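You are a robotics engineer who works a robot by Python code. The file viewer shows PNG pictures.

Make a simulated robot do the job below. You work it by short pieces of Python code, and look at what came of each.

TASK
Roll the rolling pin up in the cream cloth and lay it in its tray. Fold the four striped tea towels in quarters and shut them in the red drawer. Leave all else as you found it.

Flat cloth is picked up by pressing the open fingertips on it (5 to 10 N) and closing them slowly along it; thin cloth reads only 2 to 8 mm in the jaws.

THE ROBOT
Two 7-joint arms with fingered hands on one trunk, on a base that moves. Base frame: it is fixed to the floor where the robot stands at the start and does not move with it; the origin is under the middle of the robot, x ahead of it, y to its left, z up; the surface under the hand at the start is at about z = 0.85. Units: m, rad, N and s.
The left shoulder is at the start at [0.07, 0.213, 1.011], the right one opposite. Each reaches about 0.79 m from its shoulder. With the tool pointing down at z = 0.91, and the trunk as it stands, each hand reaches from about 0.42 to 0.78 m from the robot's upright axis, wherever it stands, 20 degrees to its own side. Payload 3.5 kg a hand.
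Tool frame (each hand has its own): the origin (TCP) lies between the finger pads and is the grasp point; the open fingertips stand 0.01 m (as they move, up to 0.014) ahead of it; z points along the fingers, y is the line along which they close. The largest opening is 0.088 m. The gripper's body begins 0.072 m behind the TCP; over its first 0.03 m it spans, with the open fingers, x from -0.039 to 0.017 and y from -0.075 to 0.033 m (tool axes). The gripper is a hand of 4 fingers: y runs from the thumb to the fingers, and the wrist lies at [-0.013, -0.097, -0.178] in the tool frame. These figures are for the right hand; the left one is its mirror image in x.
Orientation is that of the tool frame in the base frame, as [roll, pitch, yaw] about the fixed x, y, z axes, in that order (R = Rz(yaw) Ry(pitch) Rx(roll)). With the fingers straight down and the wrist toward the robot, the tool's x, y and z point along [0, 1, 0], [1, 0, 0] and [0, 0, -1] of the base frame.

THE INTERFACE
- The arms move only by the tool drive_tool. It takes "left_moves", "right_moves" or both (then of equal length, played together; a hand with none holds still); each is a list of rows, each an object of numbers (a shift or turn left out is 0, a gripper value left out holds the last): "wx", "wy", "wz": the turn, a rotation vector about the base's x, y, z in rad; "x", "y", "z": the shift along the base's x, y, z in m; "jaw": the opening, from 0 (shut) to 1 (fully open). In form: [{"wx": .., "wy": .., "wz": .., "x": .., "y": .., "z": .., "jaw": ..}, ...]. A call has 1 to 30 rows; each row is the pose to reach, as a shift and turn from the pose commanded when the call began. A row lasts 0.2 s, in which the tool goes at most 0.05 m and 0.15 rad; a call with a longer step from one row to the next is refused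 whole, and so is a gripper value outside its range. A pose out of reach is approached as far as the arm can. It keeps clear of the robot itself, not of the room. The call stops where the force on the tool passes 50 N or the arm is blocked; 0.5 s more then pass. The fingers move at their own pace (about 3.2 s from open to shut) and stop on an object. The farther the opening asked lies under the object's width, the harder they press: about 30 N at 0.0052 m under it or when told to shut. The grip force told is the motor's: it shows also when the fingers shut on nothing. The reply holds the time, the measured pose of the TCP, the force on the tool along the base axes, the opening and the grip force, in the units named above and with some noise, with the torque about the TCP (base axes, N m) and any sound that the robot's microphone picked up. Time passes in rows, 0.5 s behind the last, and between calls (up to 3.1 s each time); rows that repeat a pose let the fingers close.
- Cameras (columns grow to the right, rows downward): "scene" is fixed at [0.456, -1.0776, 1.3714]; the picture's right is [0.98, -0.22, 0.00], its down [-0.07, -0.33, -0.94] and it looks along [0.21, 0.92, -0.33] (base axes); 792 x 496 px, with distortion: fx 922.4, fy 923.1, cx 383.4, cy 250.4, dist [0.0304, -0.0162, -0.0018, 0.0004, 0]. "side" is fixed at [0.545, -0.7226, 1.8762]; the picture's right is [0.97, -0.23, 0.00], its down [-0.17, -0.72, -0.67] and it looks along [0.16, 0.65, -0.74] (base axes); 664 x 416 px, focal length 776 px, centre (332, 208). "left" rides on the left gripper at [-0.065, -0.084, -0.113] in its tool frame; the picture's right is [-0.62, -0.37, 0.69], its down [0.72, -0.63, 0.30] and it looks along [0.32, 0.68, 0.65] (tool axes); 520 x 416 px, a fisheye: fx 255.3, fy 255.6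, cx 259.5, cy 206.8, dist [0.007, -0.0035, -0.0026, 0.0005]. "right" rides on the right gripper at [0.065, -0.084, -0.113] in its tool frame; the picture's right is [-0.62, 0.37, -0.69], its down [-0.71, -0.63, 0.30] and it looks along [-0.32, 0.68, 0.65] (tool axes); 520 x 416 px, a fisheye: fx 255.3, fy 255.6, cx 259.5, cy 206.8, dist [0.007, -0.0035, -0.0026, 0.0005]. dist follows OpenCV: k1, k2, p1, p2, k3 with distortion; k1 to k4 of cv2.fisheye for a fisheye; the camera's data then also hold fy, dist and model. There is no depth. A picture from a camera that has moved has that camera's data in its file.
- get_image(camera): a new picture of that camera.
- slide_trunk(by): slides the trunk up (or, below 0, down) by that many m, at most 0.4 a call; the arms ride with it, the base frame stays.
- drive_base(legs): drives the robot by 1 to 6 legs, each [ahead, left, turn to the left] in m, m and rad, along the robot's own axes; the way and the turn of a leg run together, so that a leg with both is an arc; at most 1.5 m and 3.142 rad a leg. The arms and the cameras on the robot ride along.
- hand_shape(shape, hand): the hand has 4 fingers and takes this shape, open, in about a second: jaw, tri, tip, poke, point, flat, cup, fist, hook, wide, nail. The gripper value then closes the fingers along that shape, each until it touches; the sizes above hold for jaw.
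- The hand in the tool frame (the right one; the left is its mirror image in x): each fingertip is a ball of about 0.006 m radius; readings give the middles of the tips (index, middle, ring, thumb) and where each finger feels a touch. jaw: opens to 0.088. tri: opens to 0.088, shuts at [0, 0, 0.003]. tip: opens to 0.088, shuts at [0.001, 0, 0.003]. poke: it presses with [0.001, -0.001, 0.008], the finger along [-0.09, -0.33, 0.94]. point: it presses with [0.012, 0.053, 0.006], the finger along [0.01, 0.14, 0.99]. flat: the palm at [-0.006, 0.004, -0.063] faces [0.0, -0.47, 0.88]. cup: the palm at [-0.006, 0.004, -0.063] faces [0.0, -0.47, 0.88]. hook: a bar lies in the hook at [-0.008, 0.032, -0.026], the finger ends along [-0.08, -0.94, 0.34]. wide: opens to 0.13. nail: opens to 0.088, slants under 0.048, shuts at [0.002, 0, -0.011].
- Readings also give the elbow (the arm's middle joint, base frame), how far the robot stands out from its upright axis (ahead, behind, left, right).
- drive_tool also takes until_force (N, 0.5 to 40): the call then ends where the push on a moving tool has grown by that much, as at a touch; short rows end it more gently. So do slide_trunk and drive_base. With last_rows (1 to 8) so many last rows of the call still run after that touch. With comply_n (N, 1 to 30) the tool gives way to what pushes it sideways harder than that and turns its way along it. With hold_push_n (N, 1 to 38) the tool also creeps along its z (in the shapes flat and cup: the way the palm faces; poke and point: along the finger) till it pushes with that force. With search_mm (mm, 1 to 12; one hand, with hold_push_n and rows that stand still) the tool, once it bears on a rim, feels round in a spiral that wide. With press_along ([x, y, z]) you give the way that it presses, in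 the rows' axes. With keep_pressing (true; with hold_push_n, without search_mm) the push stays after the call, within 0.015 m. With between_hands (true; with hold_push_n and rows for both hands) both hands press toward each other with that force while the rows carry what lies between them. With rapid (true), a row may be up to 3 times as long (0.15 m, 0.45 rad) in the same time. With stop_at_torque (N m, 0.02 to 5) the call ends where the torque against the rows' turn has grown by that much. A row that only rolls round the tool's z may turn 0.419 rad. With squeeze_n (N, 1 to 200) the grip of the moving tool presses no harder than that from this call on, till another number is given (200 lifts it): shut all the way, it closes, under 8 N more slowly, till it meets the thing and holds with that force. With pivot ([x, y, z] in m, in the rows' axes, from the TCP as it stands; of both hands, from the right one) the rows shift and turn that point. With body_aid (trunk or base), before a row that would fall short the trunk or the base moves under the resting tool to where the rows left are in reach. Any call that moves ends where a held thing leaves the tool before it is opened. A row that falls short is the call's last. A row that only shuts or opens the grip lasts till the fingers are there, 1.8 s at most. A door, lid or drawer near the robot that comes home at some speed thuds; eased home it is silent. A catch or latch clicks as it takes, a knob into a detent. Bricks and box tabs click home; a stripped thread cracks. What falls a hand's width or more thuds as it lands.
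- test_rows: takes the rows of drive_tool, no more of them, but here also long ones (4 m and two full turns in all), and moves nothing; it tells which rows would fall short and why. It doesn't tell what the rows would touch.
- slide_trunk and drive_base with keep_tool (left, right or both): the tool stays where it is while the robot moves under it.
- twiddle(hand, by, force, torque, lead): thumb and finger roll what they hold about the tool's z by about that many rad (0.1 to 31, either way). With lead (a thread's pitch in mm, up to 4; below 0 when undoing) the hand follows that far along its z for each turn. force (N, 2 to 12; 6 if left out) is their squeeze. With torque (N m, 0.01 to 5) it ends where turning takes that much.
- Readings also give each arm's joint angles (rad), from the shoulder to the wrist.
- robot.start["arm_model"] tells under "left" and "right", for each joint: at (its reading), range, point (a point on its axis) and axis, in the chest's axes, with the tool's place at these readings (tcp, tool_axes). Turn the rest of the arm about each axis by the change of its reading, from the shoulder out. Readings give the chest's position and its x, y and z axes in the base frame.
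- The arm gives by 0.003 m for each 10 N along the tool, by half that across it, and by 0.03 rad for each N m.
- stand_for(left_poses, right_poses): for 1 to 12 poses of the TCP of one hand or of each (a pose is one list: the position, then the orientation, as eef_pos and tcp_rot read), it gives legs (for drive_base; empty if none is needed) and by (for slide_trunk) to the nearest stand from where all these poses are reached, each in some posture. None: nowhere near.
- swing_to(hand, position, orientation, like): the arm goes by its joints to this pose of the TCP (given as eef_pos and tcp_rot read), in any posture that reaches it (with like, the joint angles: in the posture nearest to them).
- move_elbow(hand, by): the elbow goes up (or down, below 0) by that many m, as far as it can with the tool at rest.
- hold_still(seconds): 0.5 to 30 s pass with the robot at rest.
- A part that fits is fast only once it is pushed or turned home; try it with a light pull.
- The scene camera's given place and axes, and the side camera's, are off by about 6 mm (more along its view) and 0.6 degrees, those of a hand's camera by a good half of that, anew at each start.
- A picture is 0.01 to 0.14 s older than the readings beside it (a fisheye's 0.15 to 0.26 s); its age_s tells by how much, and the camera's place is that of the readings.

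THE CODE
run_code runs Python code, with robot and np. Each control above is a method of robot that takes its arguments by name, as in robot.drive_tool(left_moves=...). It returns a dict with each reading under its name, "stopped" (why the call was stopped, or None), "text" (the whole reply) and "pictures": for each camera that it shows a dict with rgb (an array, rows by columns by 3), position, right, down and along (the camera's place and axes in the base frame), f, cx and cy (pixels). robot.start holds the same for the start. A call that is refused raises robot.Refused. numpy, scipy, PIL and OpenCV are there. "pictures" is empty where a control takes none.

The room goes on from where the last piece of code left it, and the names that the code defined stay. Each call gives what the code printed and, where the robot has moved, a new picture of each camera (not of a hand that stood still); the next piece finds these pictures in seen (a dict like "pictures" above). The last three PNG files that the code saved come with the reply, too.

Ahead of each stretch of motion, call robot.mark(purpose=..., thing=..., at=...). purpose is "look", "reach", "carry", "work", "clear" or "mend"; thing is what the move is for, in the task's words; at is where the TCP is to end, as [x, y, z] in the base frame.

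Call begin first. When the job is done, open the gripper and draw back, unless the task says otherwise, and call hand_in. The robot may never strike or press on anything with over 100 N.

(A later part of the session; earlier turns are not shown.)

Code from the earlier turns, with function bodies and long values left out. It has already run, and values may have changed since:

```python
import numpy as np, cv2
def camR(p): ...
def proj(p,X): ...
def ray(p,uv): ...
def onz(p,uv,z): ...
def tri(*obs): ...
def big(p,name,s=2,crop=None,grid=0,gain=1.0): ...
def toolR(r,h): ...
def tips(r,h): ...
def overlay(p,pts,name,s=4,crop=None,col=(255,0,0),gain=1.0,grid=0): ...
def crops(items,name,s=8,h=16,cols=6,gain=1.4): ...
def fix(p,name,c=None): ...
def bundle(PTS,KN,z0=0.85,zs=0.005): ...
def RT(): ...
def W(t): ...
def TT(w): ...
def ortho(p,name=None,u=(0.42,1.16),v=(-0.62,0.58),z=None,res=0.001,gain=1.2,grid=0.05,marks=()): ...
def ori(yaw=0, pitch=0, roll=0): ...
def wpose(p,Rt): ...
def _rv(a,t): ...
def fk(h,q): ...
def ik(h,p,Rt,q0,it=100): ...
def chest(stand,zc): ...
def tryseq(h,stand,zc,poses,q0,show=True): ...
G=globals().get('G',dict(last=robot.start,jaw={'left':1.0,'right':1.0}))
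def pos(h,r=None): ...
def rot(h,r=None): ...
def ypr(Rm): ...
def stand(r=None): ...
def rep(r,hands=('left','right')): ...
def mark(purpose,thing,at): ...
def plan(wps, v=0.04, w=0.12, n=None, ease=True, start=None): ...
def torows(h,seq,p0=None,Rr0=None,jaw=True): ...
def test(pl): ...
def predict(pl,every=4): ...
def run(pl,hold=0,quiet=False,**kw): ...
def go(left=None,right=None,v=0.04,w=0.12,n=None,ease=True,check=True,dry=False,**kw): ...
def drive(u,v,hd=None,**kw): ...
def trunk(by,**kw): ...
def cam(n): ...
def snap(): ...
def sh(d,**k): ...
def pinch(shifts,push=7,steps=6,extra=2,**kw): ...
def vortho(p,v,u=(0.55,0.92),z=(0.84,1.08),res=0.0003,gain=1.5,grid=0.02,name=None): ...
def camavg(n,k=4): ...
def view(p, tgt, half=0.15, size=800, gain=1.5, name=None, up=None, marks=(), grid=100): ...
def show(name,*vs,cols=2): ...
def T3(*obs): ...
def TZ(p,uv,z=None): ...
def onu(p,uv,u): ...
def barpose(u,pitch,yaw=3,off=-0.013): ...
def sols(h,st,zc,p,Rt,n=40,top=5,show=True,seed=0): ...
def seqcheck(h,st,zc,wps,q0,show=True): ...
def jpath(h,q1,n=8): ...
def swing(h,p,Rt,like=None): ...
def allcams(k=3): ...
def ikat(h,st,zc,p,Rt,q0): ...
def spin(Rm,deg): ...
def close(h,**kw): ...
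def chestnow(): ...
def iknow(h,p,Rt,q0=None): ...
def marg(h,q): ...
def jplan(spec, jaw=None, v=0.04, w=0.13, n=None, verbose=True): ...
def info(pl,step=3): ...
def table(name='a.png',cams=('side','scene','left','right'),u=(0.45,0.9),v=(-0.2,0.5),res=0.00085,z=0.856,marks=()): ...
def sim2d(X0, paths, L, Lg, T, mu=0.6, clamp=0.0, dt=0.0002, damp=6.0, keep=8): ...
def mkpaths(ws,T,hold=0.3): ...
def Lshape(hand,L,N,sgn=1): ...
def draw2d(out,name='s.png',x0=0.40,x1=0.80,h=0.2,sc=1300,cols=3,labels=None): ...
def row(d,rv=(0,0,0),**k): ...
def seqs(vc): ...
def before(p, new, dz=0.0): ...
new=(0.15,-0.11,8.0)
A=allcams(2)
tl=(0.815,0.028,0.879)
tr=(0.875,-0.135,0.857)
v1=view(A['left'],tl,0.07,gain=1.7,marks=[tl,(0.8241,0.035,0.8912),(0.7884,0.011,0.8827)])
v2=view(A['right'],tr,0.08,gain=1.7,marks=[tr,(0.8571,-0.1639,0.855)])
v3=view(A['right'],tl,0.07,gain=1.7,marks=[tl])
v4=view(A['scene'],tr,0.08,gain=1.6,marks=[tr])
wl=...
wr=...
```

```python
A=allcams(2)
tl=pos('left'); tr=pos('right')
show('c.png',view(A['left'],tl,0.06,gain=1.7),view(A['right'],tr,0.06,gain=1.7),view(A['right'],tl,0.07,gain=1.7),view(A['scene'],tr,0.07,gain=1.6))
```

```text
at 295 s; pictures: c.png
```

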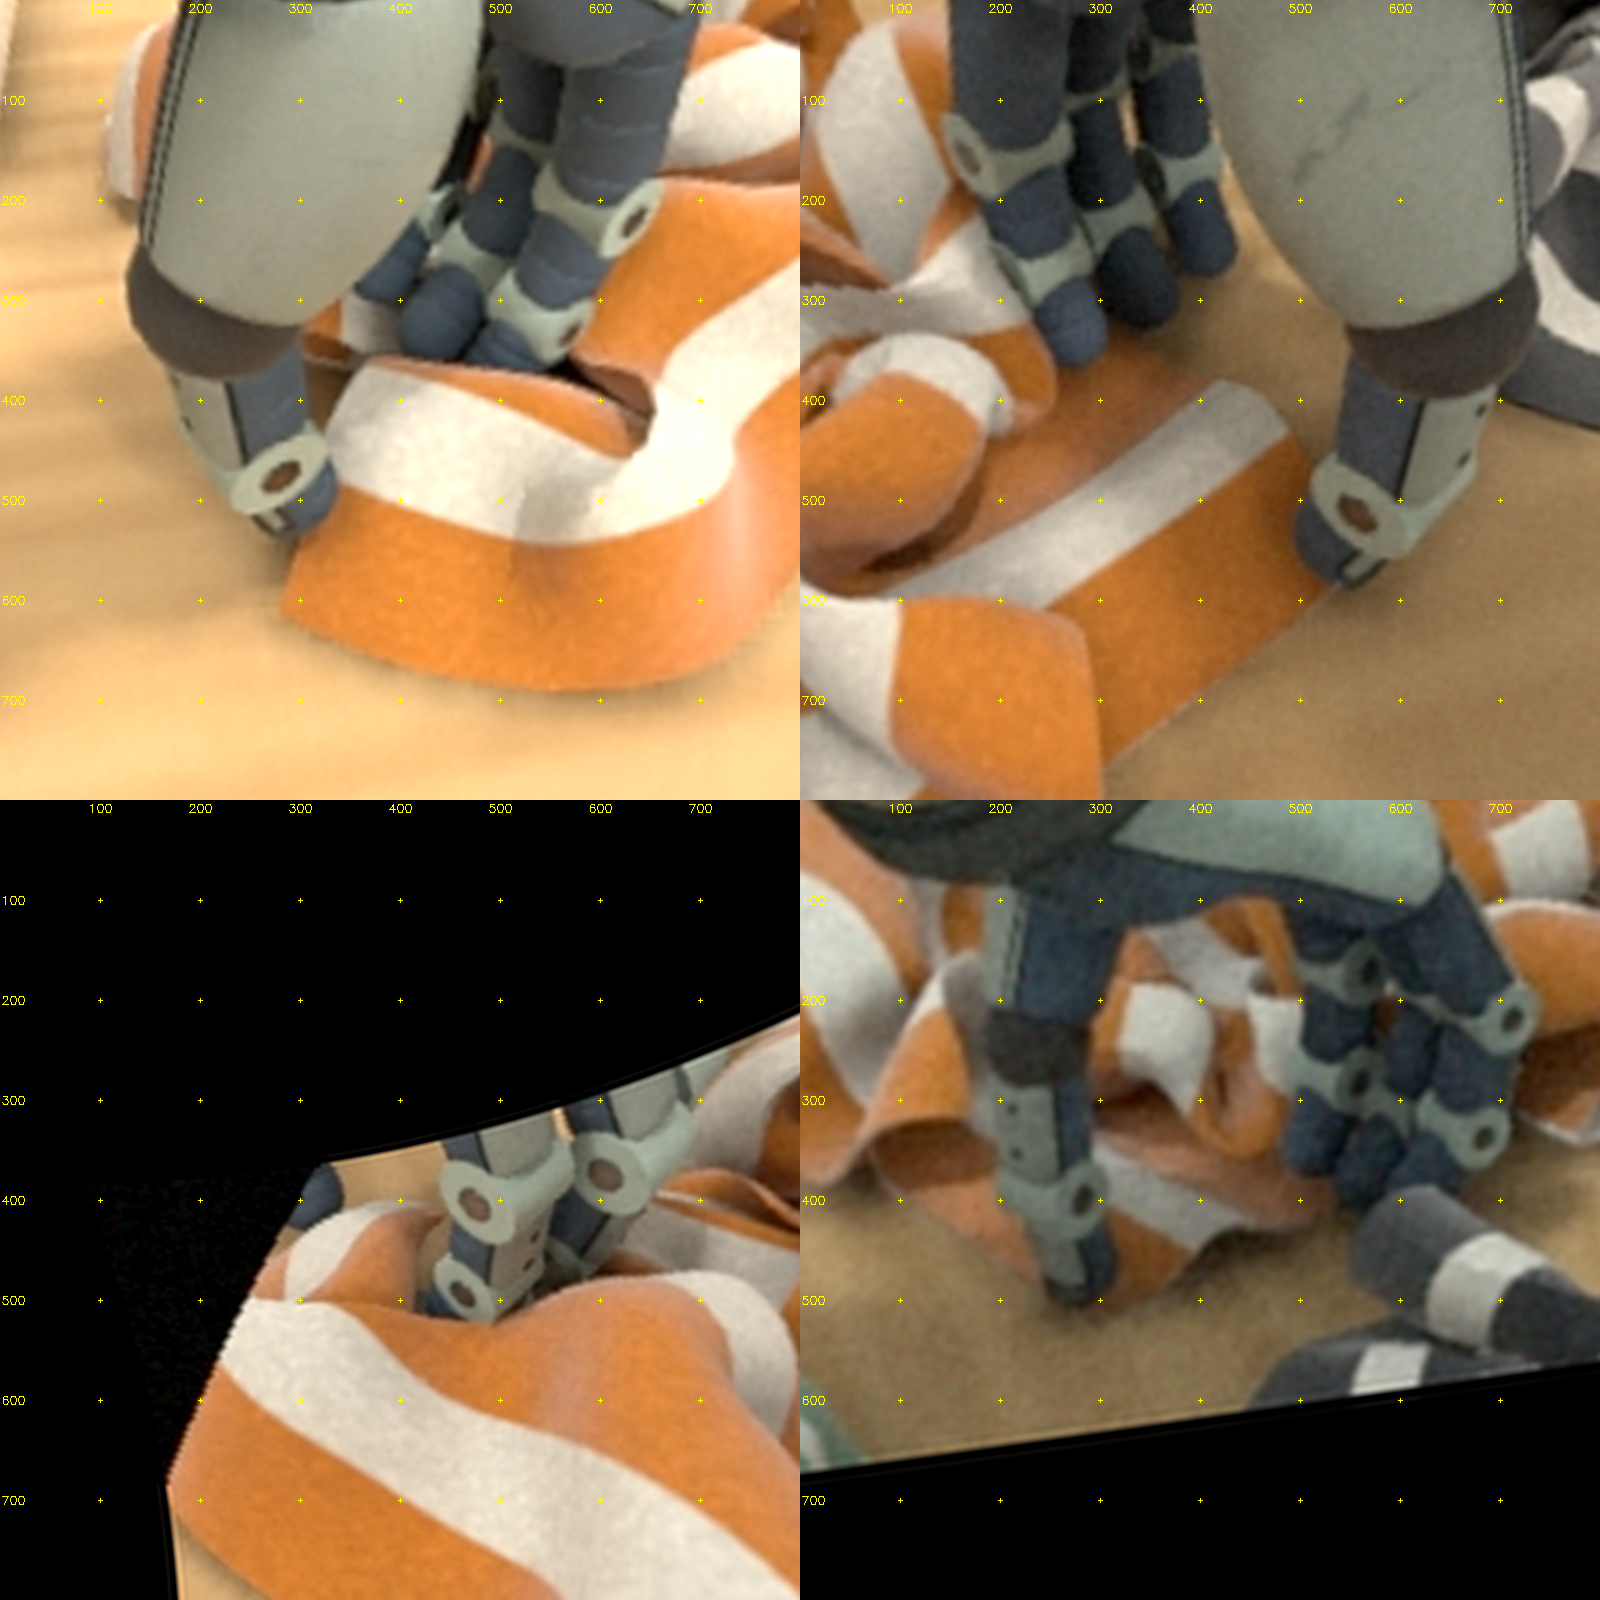

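```python
mark('reach','orange striped tea towel',(0.876,-0.136,0.861))
rows=[sh(np.array((-0.0045,-0.003,-0.003))*min(1,(i+1)/2),jaw=0.3*max(0,1-(i+1)/5)) for i in range(7)]
r=robot.drive_tool(left_moves=rows); G['jaw']['left']=0.0; rep(r,['left'])
j0=G['jaw']['right']; d=np.array((-0.001,0.002,0))
rows=[sh(d,jaw=j0)]*2+[sh(d,jaw=j0*(1-(i+1)/10)) for i in range(10)]+[sh(d,jaw=0.0)]*2
r=robot.drive_tool(right_moves=rows,hold_push_n=7); G['jaw']['right']=0.0; rep(r,['right'])
```

```text
t=297.4 stopped: None | stand [ 0.15  -0.106  7.99 ] zc 1.152
   * left_mean force : [-0.11, -0.22, -0.01]
   * right_mean force : [-0.86, 0.7, 0.45]
   * left joints allow a turn about the tool's z of : [0.175, -1.571]
   left [0.8091 0.0273 0.8742] ypr [-56.1  -0.1   8.1] w 0.0043 g 29.8 F [-0.1 -0.2 -0.1] elb [0.48 0.14 1.19] q [ 1.78 -0.    0.31  0.84 -0.25 -0.52 -0.99]
t=303.1 stopped: stopped in row 11 (right hand): the held thing left the tool; the commanded pose is now the measured one | stand [ 0.15  -0.106  7.99 ] zc 1.152
   * left_mean force : [-0.11, -0.31, 0.05]
   * right_mean force : [-0.32, 1.09, 6.55]
   * right joints allow a turn about the tool's z of : [0.524, -0.349]
   * stopped in row 11 (right hand) : the held thing left the tool; the commanded pose is now the measured one
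   right [ 0.8766 -0.1351  0.8606] ypr [25.   0.9 -0. ] w 0.0056 g 30.9 F [-1.   1.5  2. ] elb [ 0.54 -0.29  1.15] q [ 1.63  0.16  0.9   0.72  0.52 -0.21 -0.98]
at 303 s; pictures: scene, right, left, side
```

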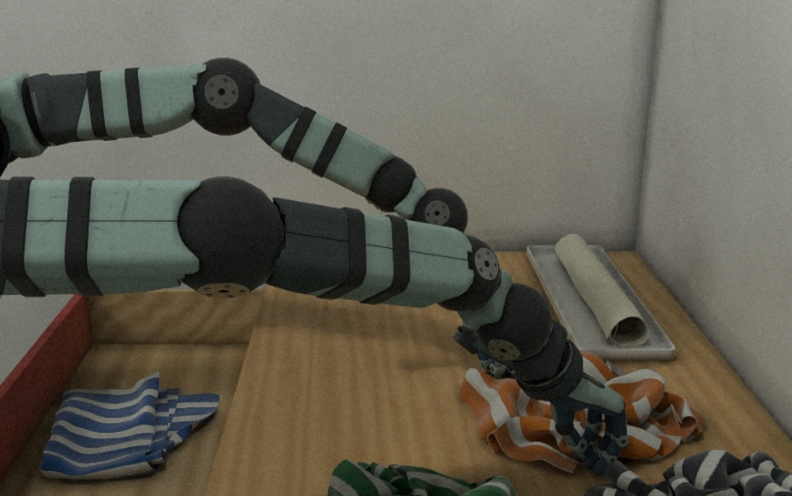

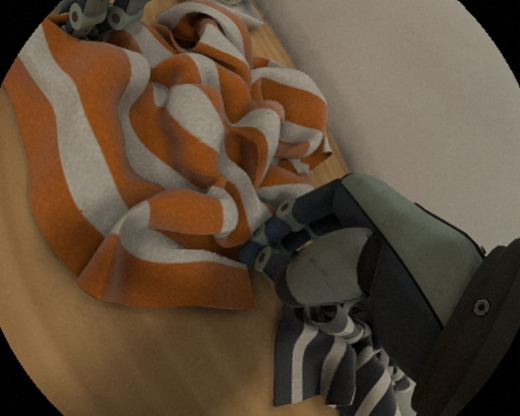

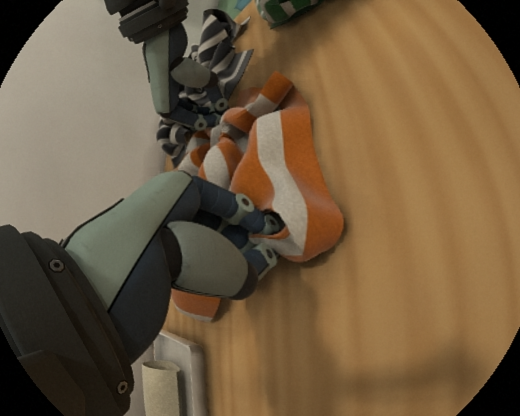

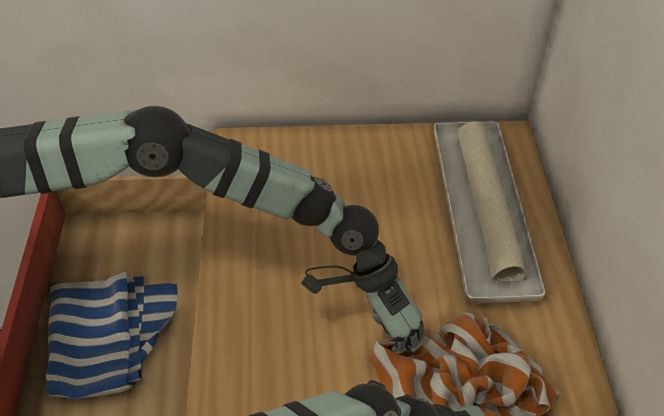

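```python
A=allcams(2)
tl=pos('left'); tr=pos('right')
show('c.png',view(A['left'],tl,0.06,gain=1.7),view(A['right'],tr,0.06,gain=1.7),view(A['side'],tl,0.07,gain=1.7),view(A['scene'],tr,0.07,gain=1.6))
```

```text
at 303 s; pictures: c.png
```

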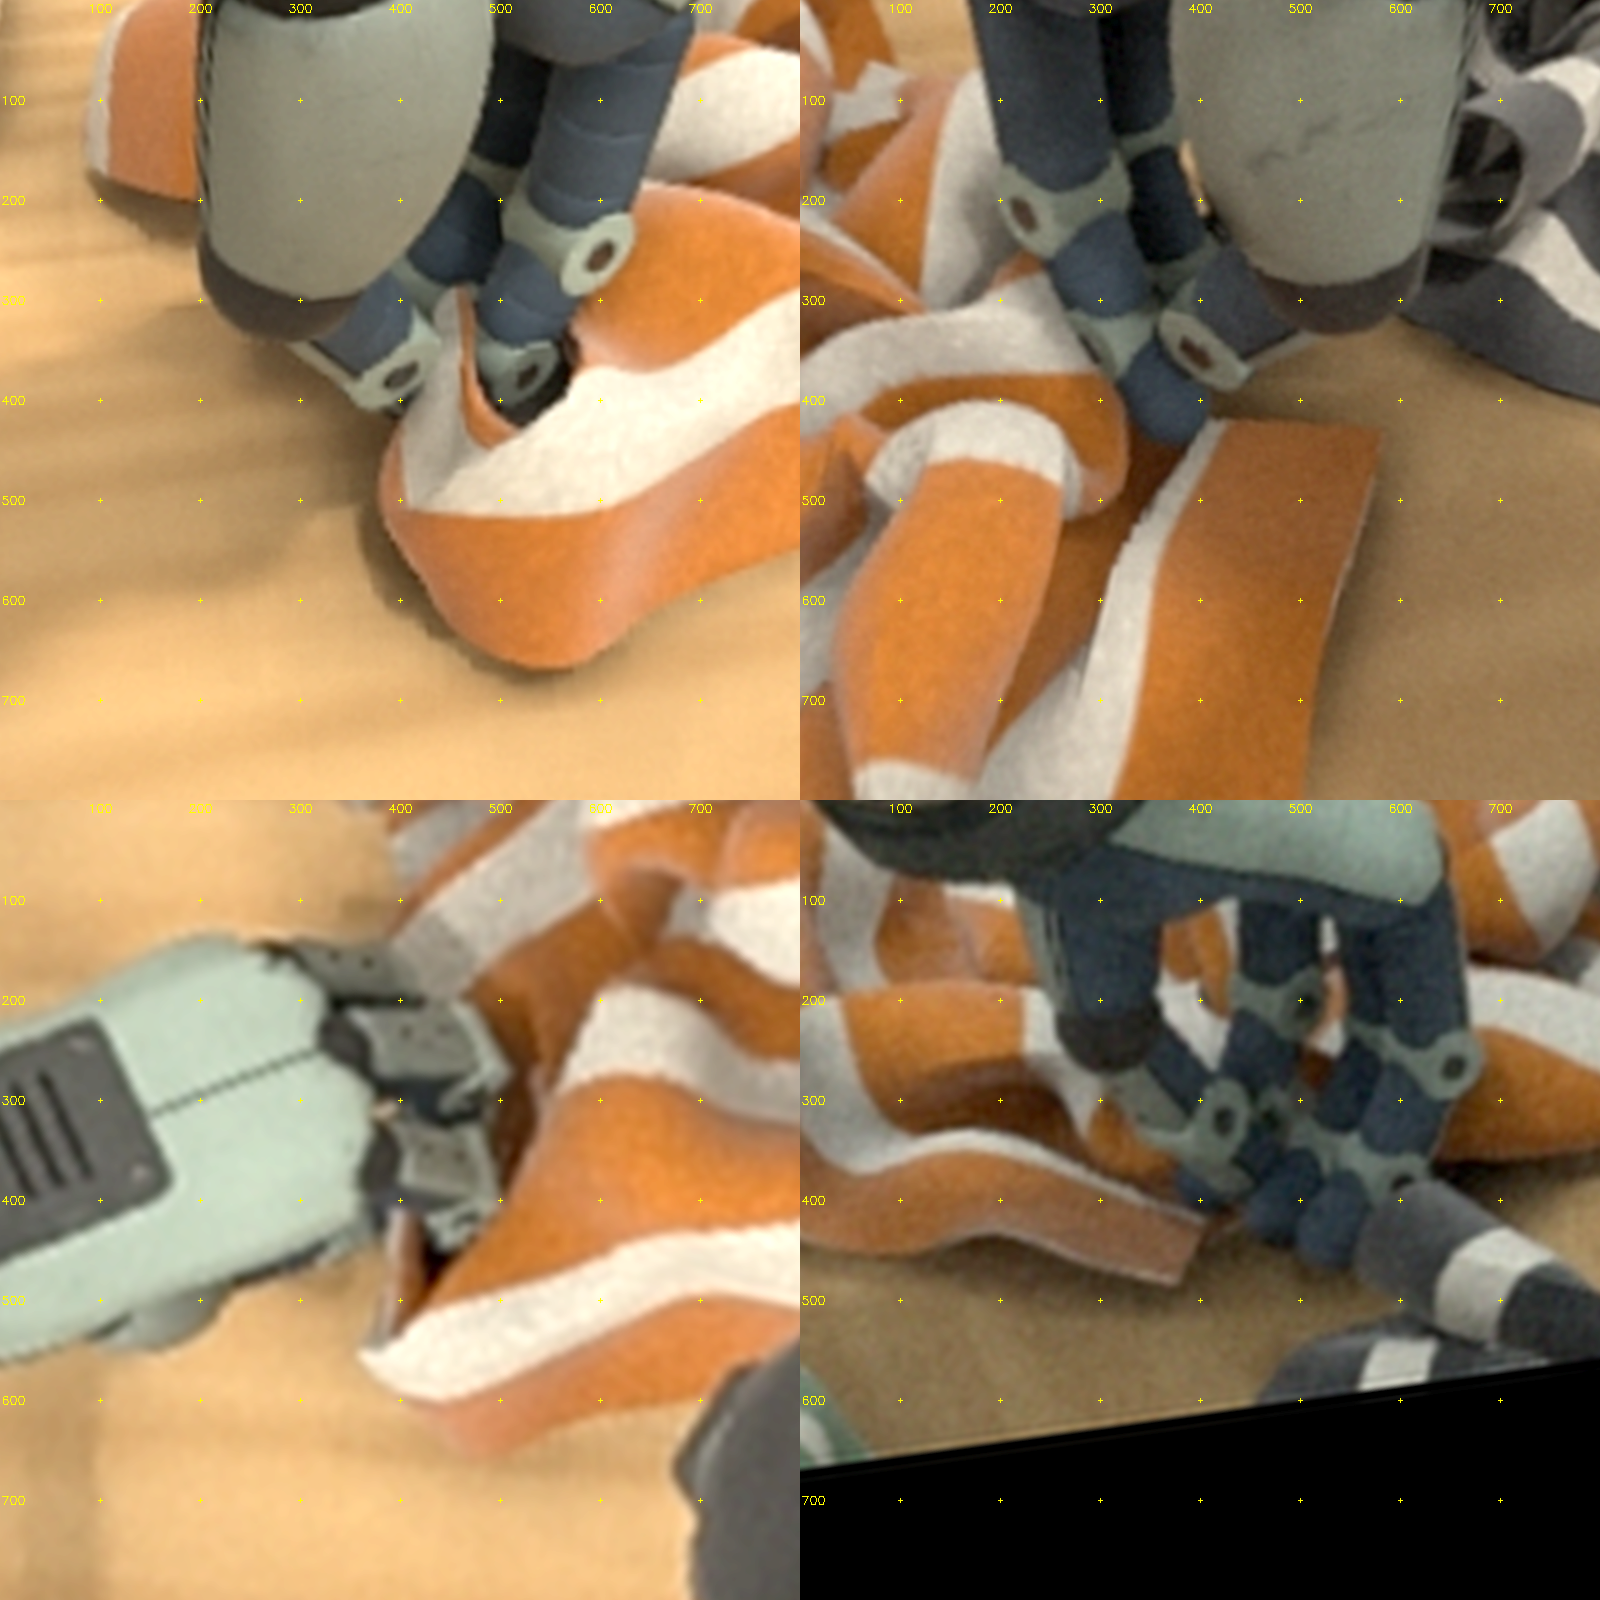

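```python
v2=view(A['right'],tr,0.06,gain=1.7); v4=view(A['scene'],tr,0.07,gain=1.6)
print('corner',T3((v2,(580,430)),(v4,(378,483))),'crest',T3((v2,(420,422)),(v4,(405,420))),'arch',T3((v2,(525,640)),(v4,(195,432))))
print(TT(tips(G['last'],'right')).round(4))
t_=(0.85,-0.10,0.865)
show('c.png',view(A['right'],t_,0.08,gain=1.7),view(A['scene'],t_,0.08,gain=1.7),view(A['left'],t_,0.08,gain=1.7),ortho(A['right'],None,u=(0.76,0.96),v=(-0.2,0.0),res=0.00025,z=0.86,gain=1.7,grid=0.025)[:800,:800])
```

```text
corner (array([ 0.8659, -0.1597,  0.8593]), [0.0007, 0.0007]) crest (array([ 0.876 , -0.1377,  0.857 ]), [0.0012, 0.0012]) arch (array([ 0.8364, -0.1395,  0.8609]), [0.0029, 0.0029])
[[ 0.8778 -0.1289  0.8598]
 [ 0.8888 -0.1404  0.8593]
 [ 0.8921 -0.1537  0.8599]
 [ 0.8848 -0.132   0.8647]]
at 303 s; pictures: c.png
```

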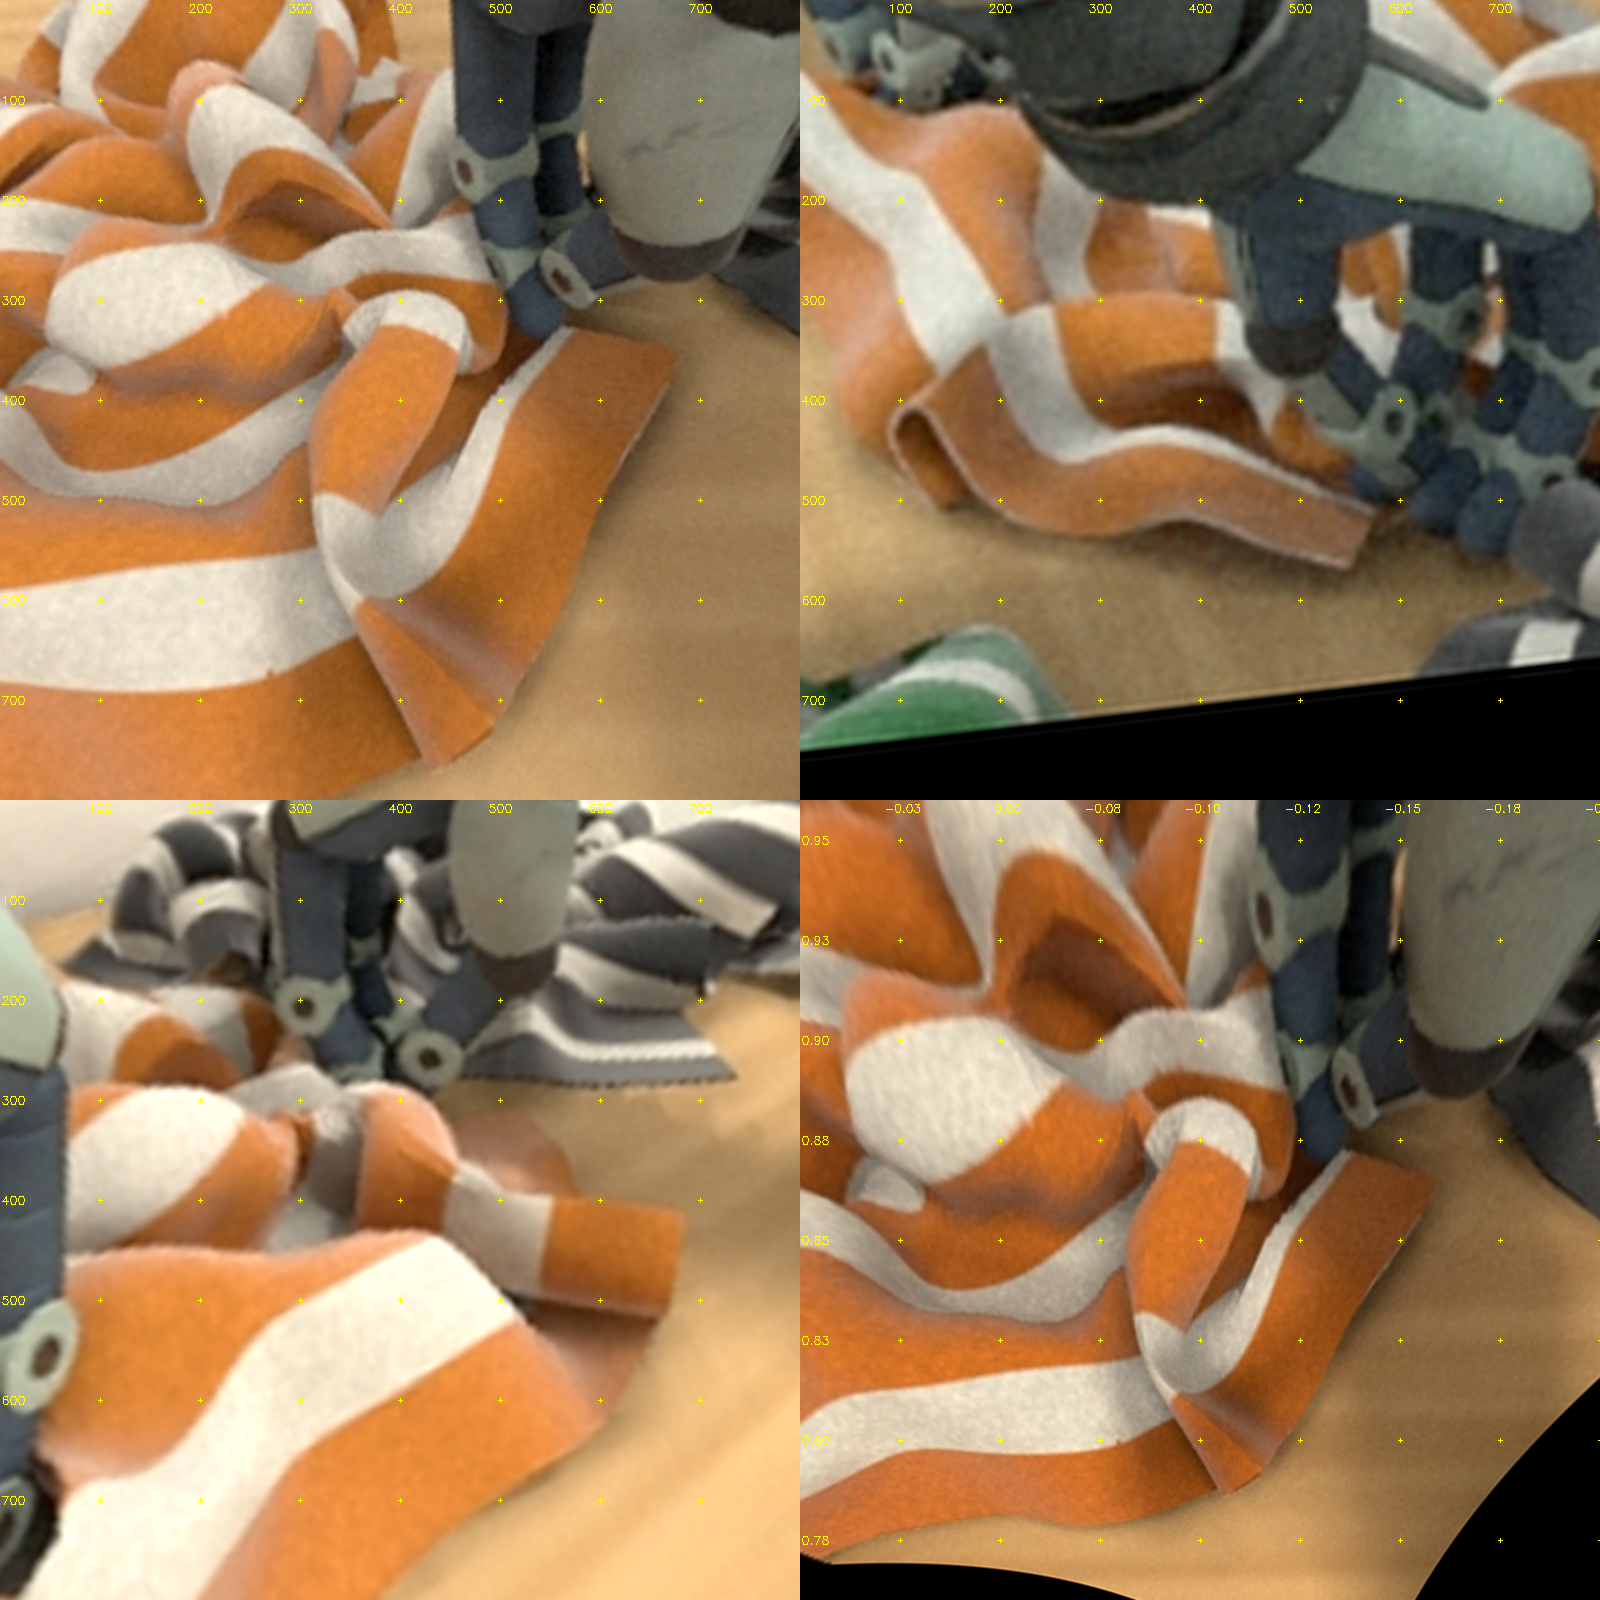

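```python
mark('work','orange striped tea towel',(0.775,0.12,0.885))
r=go(left=[((0.795,0.06,0.888),ori(-35,0,5),0.0),((0.775,0.122,0.885),ori(5,0,0),0.0)],v=0.025)
```

```text
t=306.3 stopped: None | stand [ 0.15  -0.106  7.99 ] zc 1.153
   * left joints allow a turn about the tool's z of : [1.222, -1.047]
   left [0.7758 0.1217 0.885 ] ypr [4.8 0.1 0. ] w 0.0036 g 30.2 F [ 0.  -1.   0.2] elb [0.46 0.17 1.26] q [ 2.03  0.1   0.38  1.35  0.32 -0.02 -0.23]
at 306 s; pictures: scene, right, left, side
```

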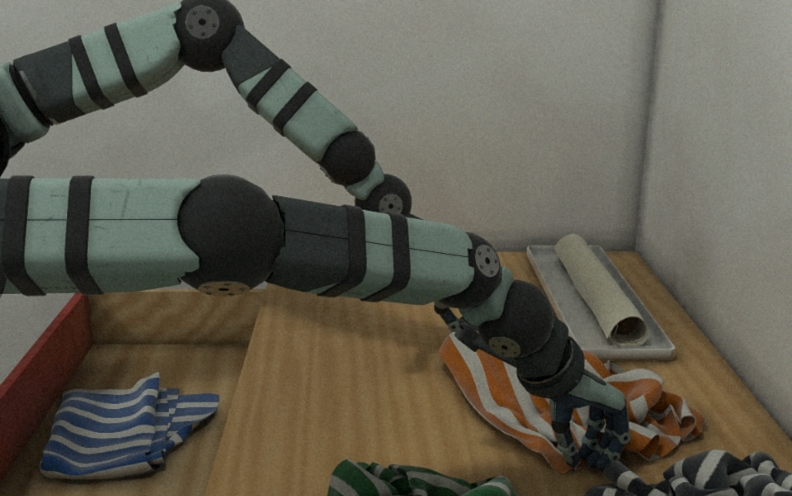

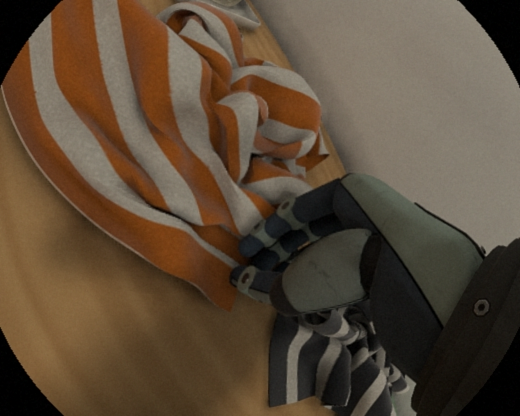

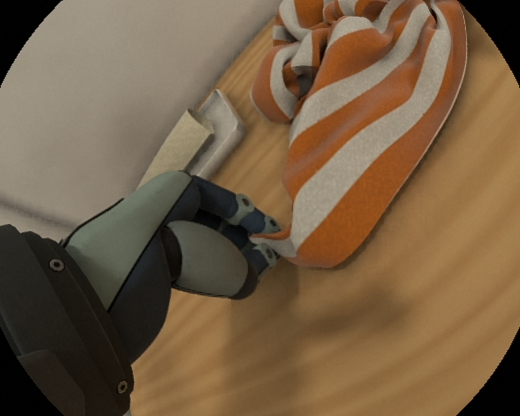

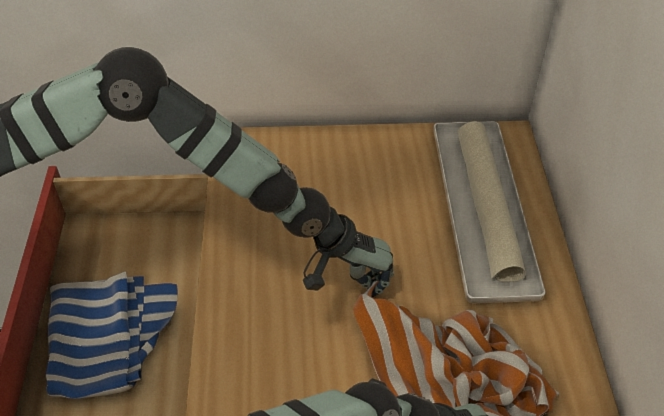

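```python
A=allcams(2)
t_=(0.85,-0.10,0.865)
v2=view(A['right'],t_,0.08,gain=1.7); v4=view(A['scene'],t_,0.08,gain=1.7)
show('c.png',v2,v4,view(A['left'],(0.80,0.07,0.87),0.1,gain=1.7),ortho(A['right'],None,u=(0.76,0.96),v=(-0.2,0.0),res=0.00025,z=0.858,gain=1.7,grid=0.02)[:800,:800])
```

```text
at 306 s; pictures: c.png
```

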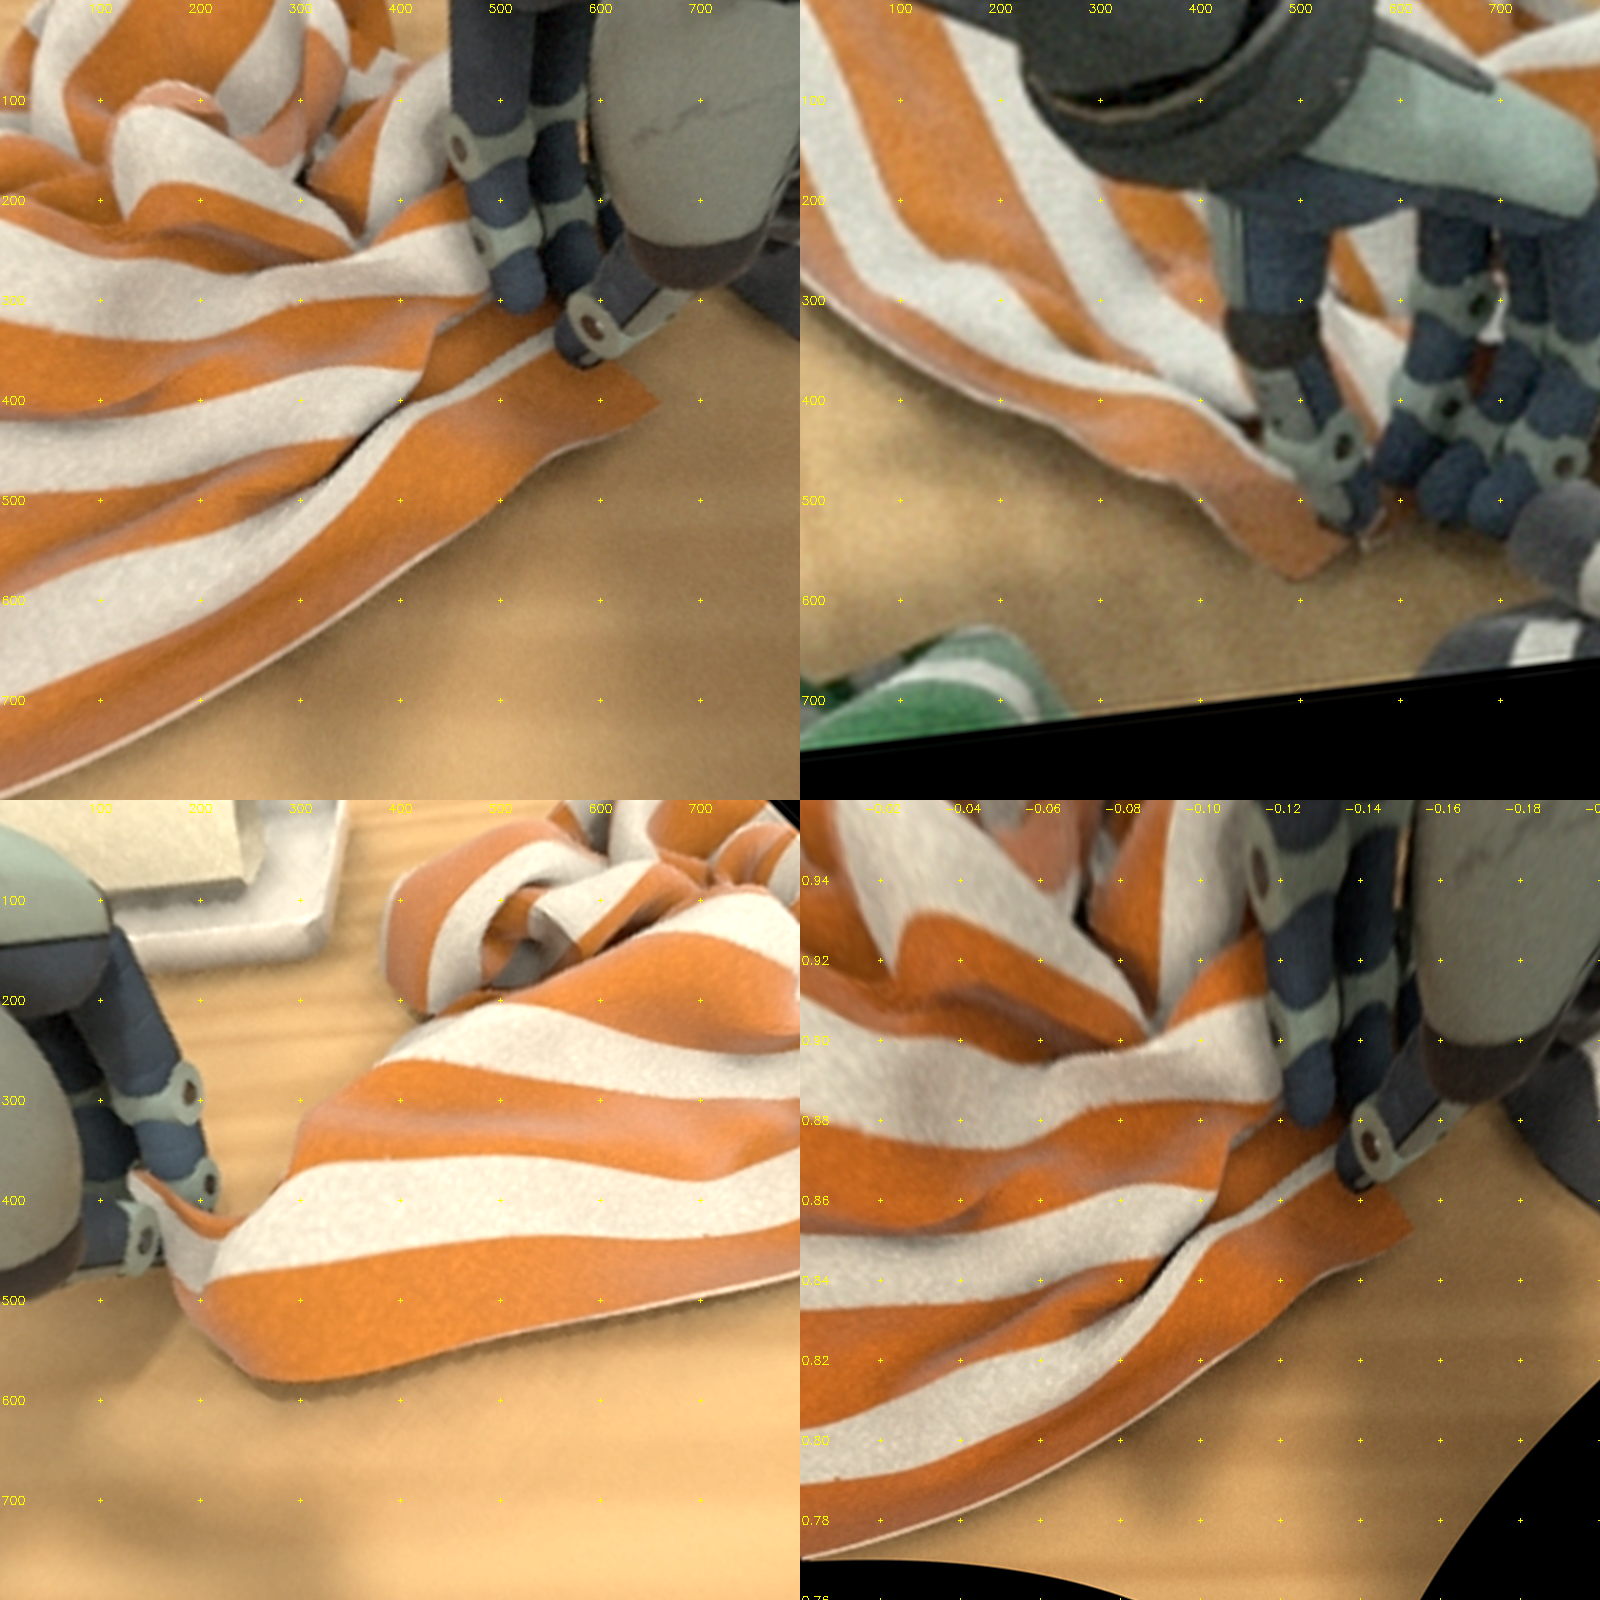

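```python
def curve3(pa,la,pb,lb):
    # points of polyline la (view pa) matched to polyline lb (view pb) by epipolar distance
    lb=np.array(lb,float); s=np.r_[0,np.cumsum(np.linalg.norm(np.diff(lb,axis=0),axis=1))]; S=np.linspace(0,s[-1],200); Lb=np.stack([np.interp(S,s,lb[:,0]),np.interp(S,s,lb[:,1])],1)
    for a in la:
        o=[tri((pa,a),(pb,b)) for b in Lb]; i=int(np.argmin([sum(e) for X,e in o])); print(a,Lb[i].round(0),TT(o[i][0]).round(4),o[i][1])
curve3(v2,[(660,404),(600,437),(560,450),(530,468),(480,518),(400,572),(300,640),(200,700)],v4,[(498,580),(460,560),(420,510),(385,485),(330,468),(260,425),(200,408),(100,352),(0,285)])
r=robot.hold_still(seconds=0.5) if False else G['last']
print(r['right_width'],r['right_grip_force'],TT(tips(r,'right')).round(4),r.get('right_touch'))
```

```text
(660, 404) [472. 566.] [ 0.8526 -0.1534  0.8578] [0.0, 0.0]
(600, 437) [382. 484.] [ 0.8385 -0.137   0.8685] [0.0, 0.0]
(560, 450) [370. 481.] [ 0.8377 -0.1302  0.8653] [0.0, 0.0]
(530, 468) [351. 474.] [ 0.8349 -0.1245  0.8638] [0.0, 0.0]
(480, 518) [283. 439.] [ 0.8234 -0.1145  0.8674] [0.0001, 0.0001]
(400, 572) [224. 415.] [ 0.8141 -0.1008  0.8664] [0.0, 0.0]
(300, 640) [157. 384.] [ 0.8034 -0.085   0.8658] [0.0001, 0.0001]
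(200, 700) [101. 352.] [ 0.7943 -0.0706  0.8663] [0.0, 0.0]
0.005 0.1 [[ 0.8829 -0.1261  0.861 ]
 [ 0.8887 -0.1393  0.8604]
 [ 0.8961 -0.1517  0.8631]
 [ 0.8689 -0.1386  0.8621]] None
at 306 s; pictures: none, as the robot has not moved
```

```python
mark('mend','orange striped tea towel',(0.785,-0.105,0.862))
r=go(right=[((0.872,-0.133,0.876),ori(27,1,0),0.1),((0.856,-0.124,0.876),ori(30,1,0),0.1),((0.853,-0.122,0.8595),ori(30,1,0),0.1)],v=0.015)
r=go(left=[((0.725,0.135,0.880),ori(8,0,0),0.0)],right=[((0.775,-0.105,0.8592),ori(15,1,0),0.1)],v=0.018)
```

```text
t=307.8 stopped: None | stand [ 0.15  -0.106  7.99 ] zc 1.153
   * right joints allow a turn about the tool's z of : [0.873, -0.524]
   right [ 0.8517 -0.1227  0.863 ] ypr [30.   1.4  0.2] w 0.0083 g 0.1 F [-3.3 -0.9 12.6] elb [ 0.54 -0.32  1.17] q [ 1.68  0.23  0.92  0.92  0.48 -0.14 -1.  ]
t=309.5 stopped: None | stand [ 0.15  -0.106  7.99 ] zc 1.153
   * left joints allow a turn about the tool's z of : [1.92, -1.396]
   * right joints allow a turn about the tool's z of : [1.047, -1.571]
   left [0.7258 0.1348 0.8796] ypr [ 8.1 -0.  -0.1] w 0.0036 g 30.3 F [ 0.4 -0.6  0. ] elb [0.44 0.19 1.28] q [ 2.12  0.17  0.37  1.61  0.35  0.14 -0.16]
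   right [ 0.7792 -0.1047  0.8625] ypr [14.6  1.5  0.1] w 0.0083 g 0.0 F [ 3.3  0.3 17. ] elb [ 0.54 -0.33  1.19] q [ 1.76  0.3   1.02  1.39  0.74  0.3  -0.59]
at 309 s; pictures: scene, right, left, side
```

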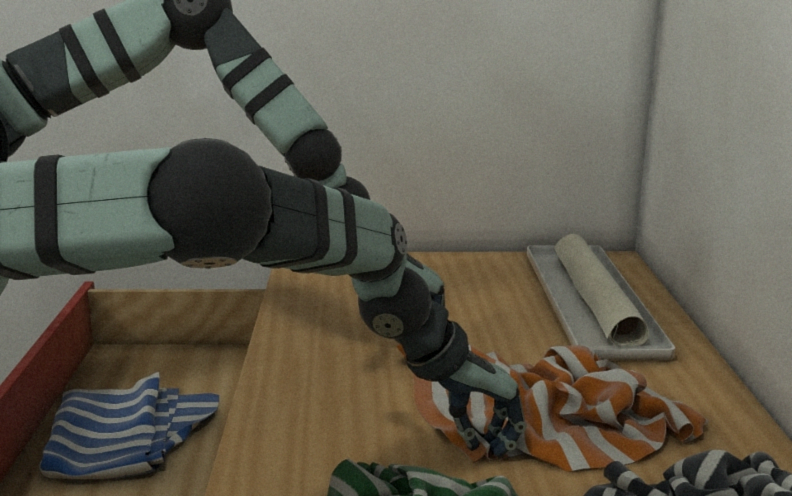

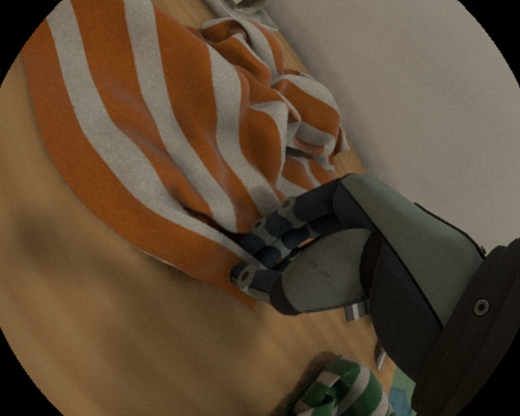

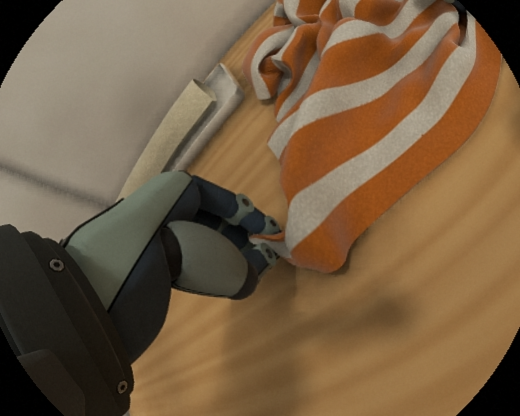

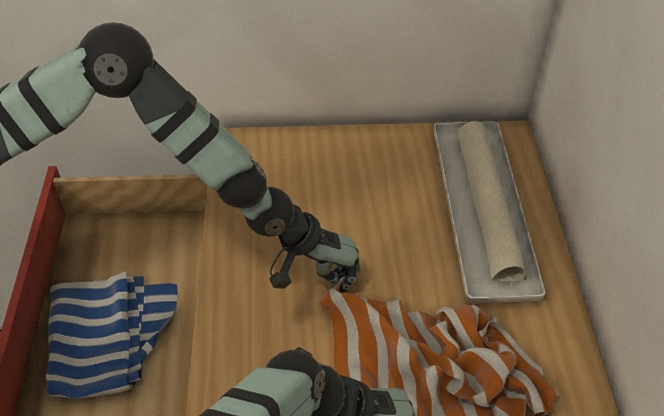

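```python
A=allcams(2)
t_=(0.80,-0.10,0.865)
v2=view(A['right'],t_,0.08,gain=1.7); v4=view(A['scene'],t_,0.08,gain=1.7)
show('c.png',v2,v4,view(A['left'],(0.78,0.0,0.87),0.13,gain=1.7),ortho(A['right'],None,u=(0.70,0.90),v=(-0.2,0.0),res=0.00025,z=0.856,gain=1.7,grid=0.02)[:800,:800])
```

```text
at 309 s; pictures: c.png
```

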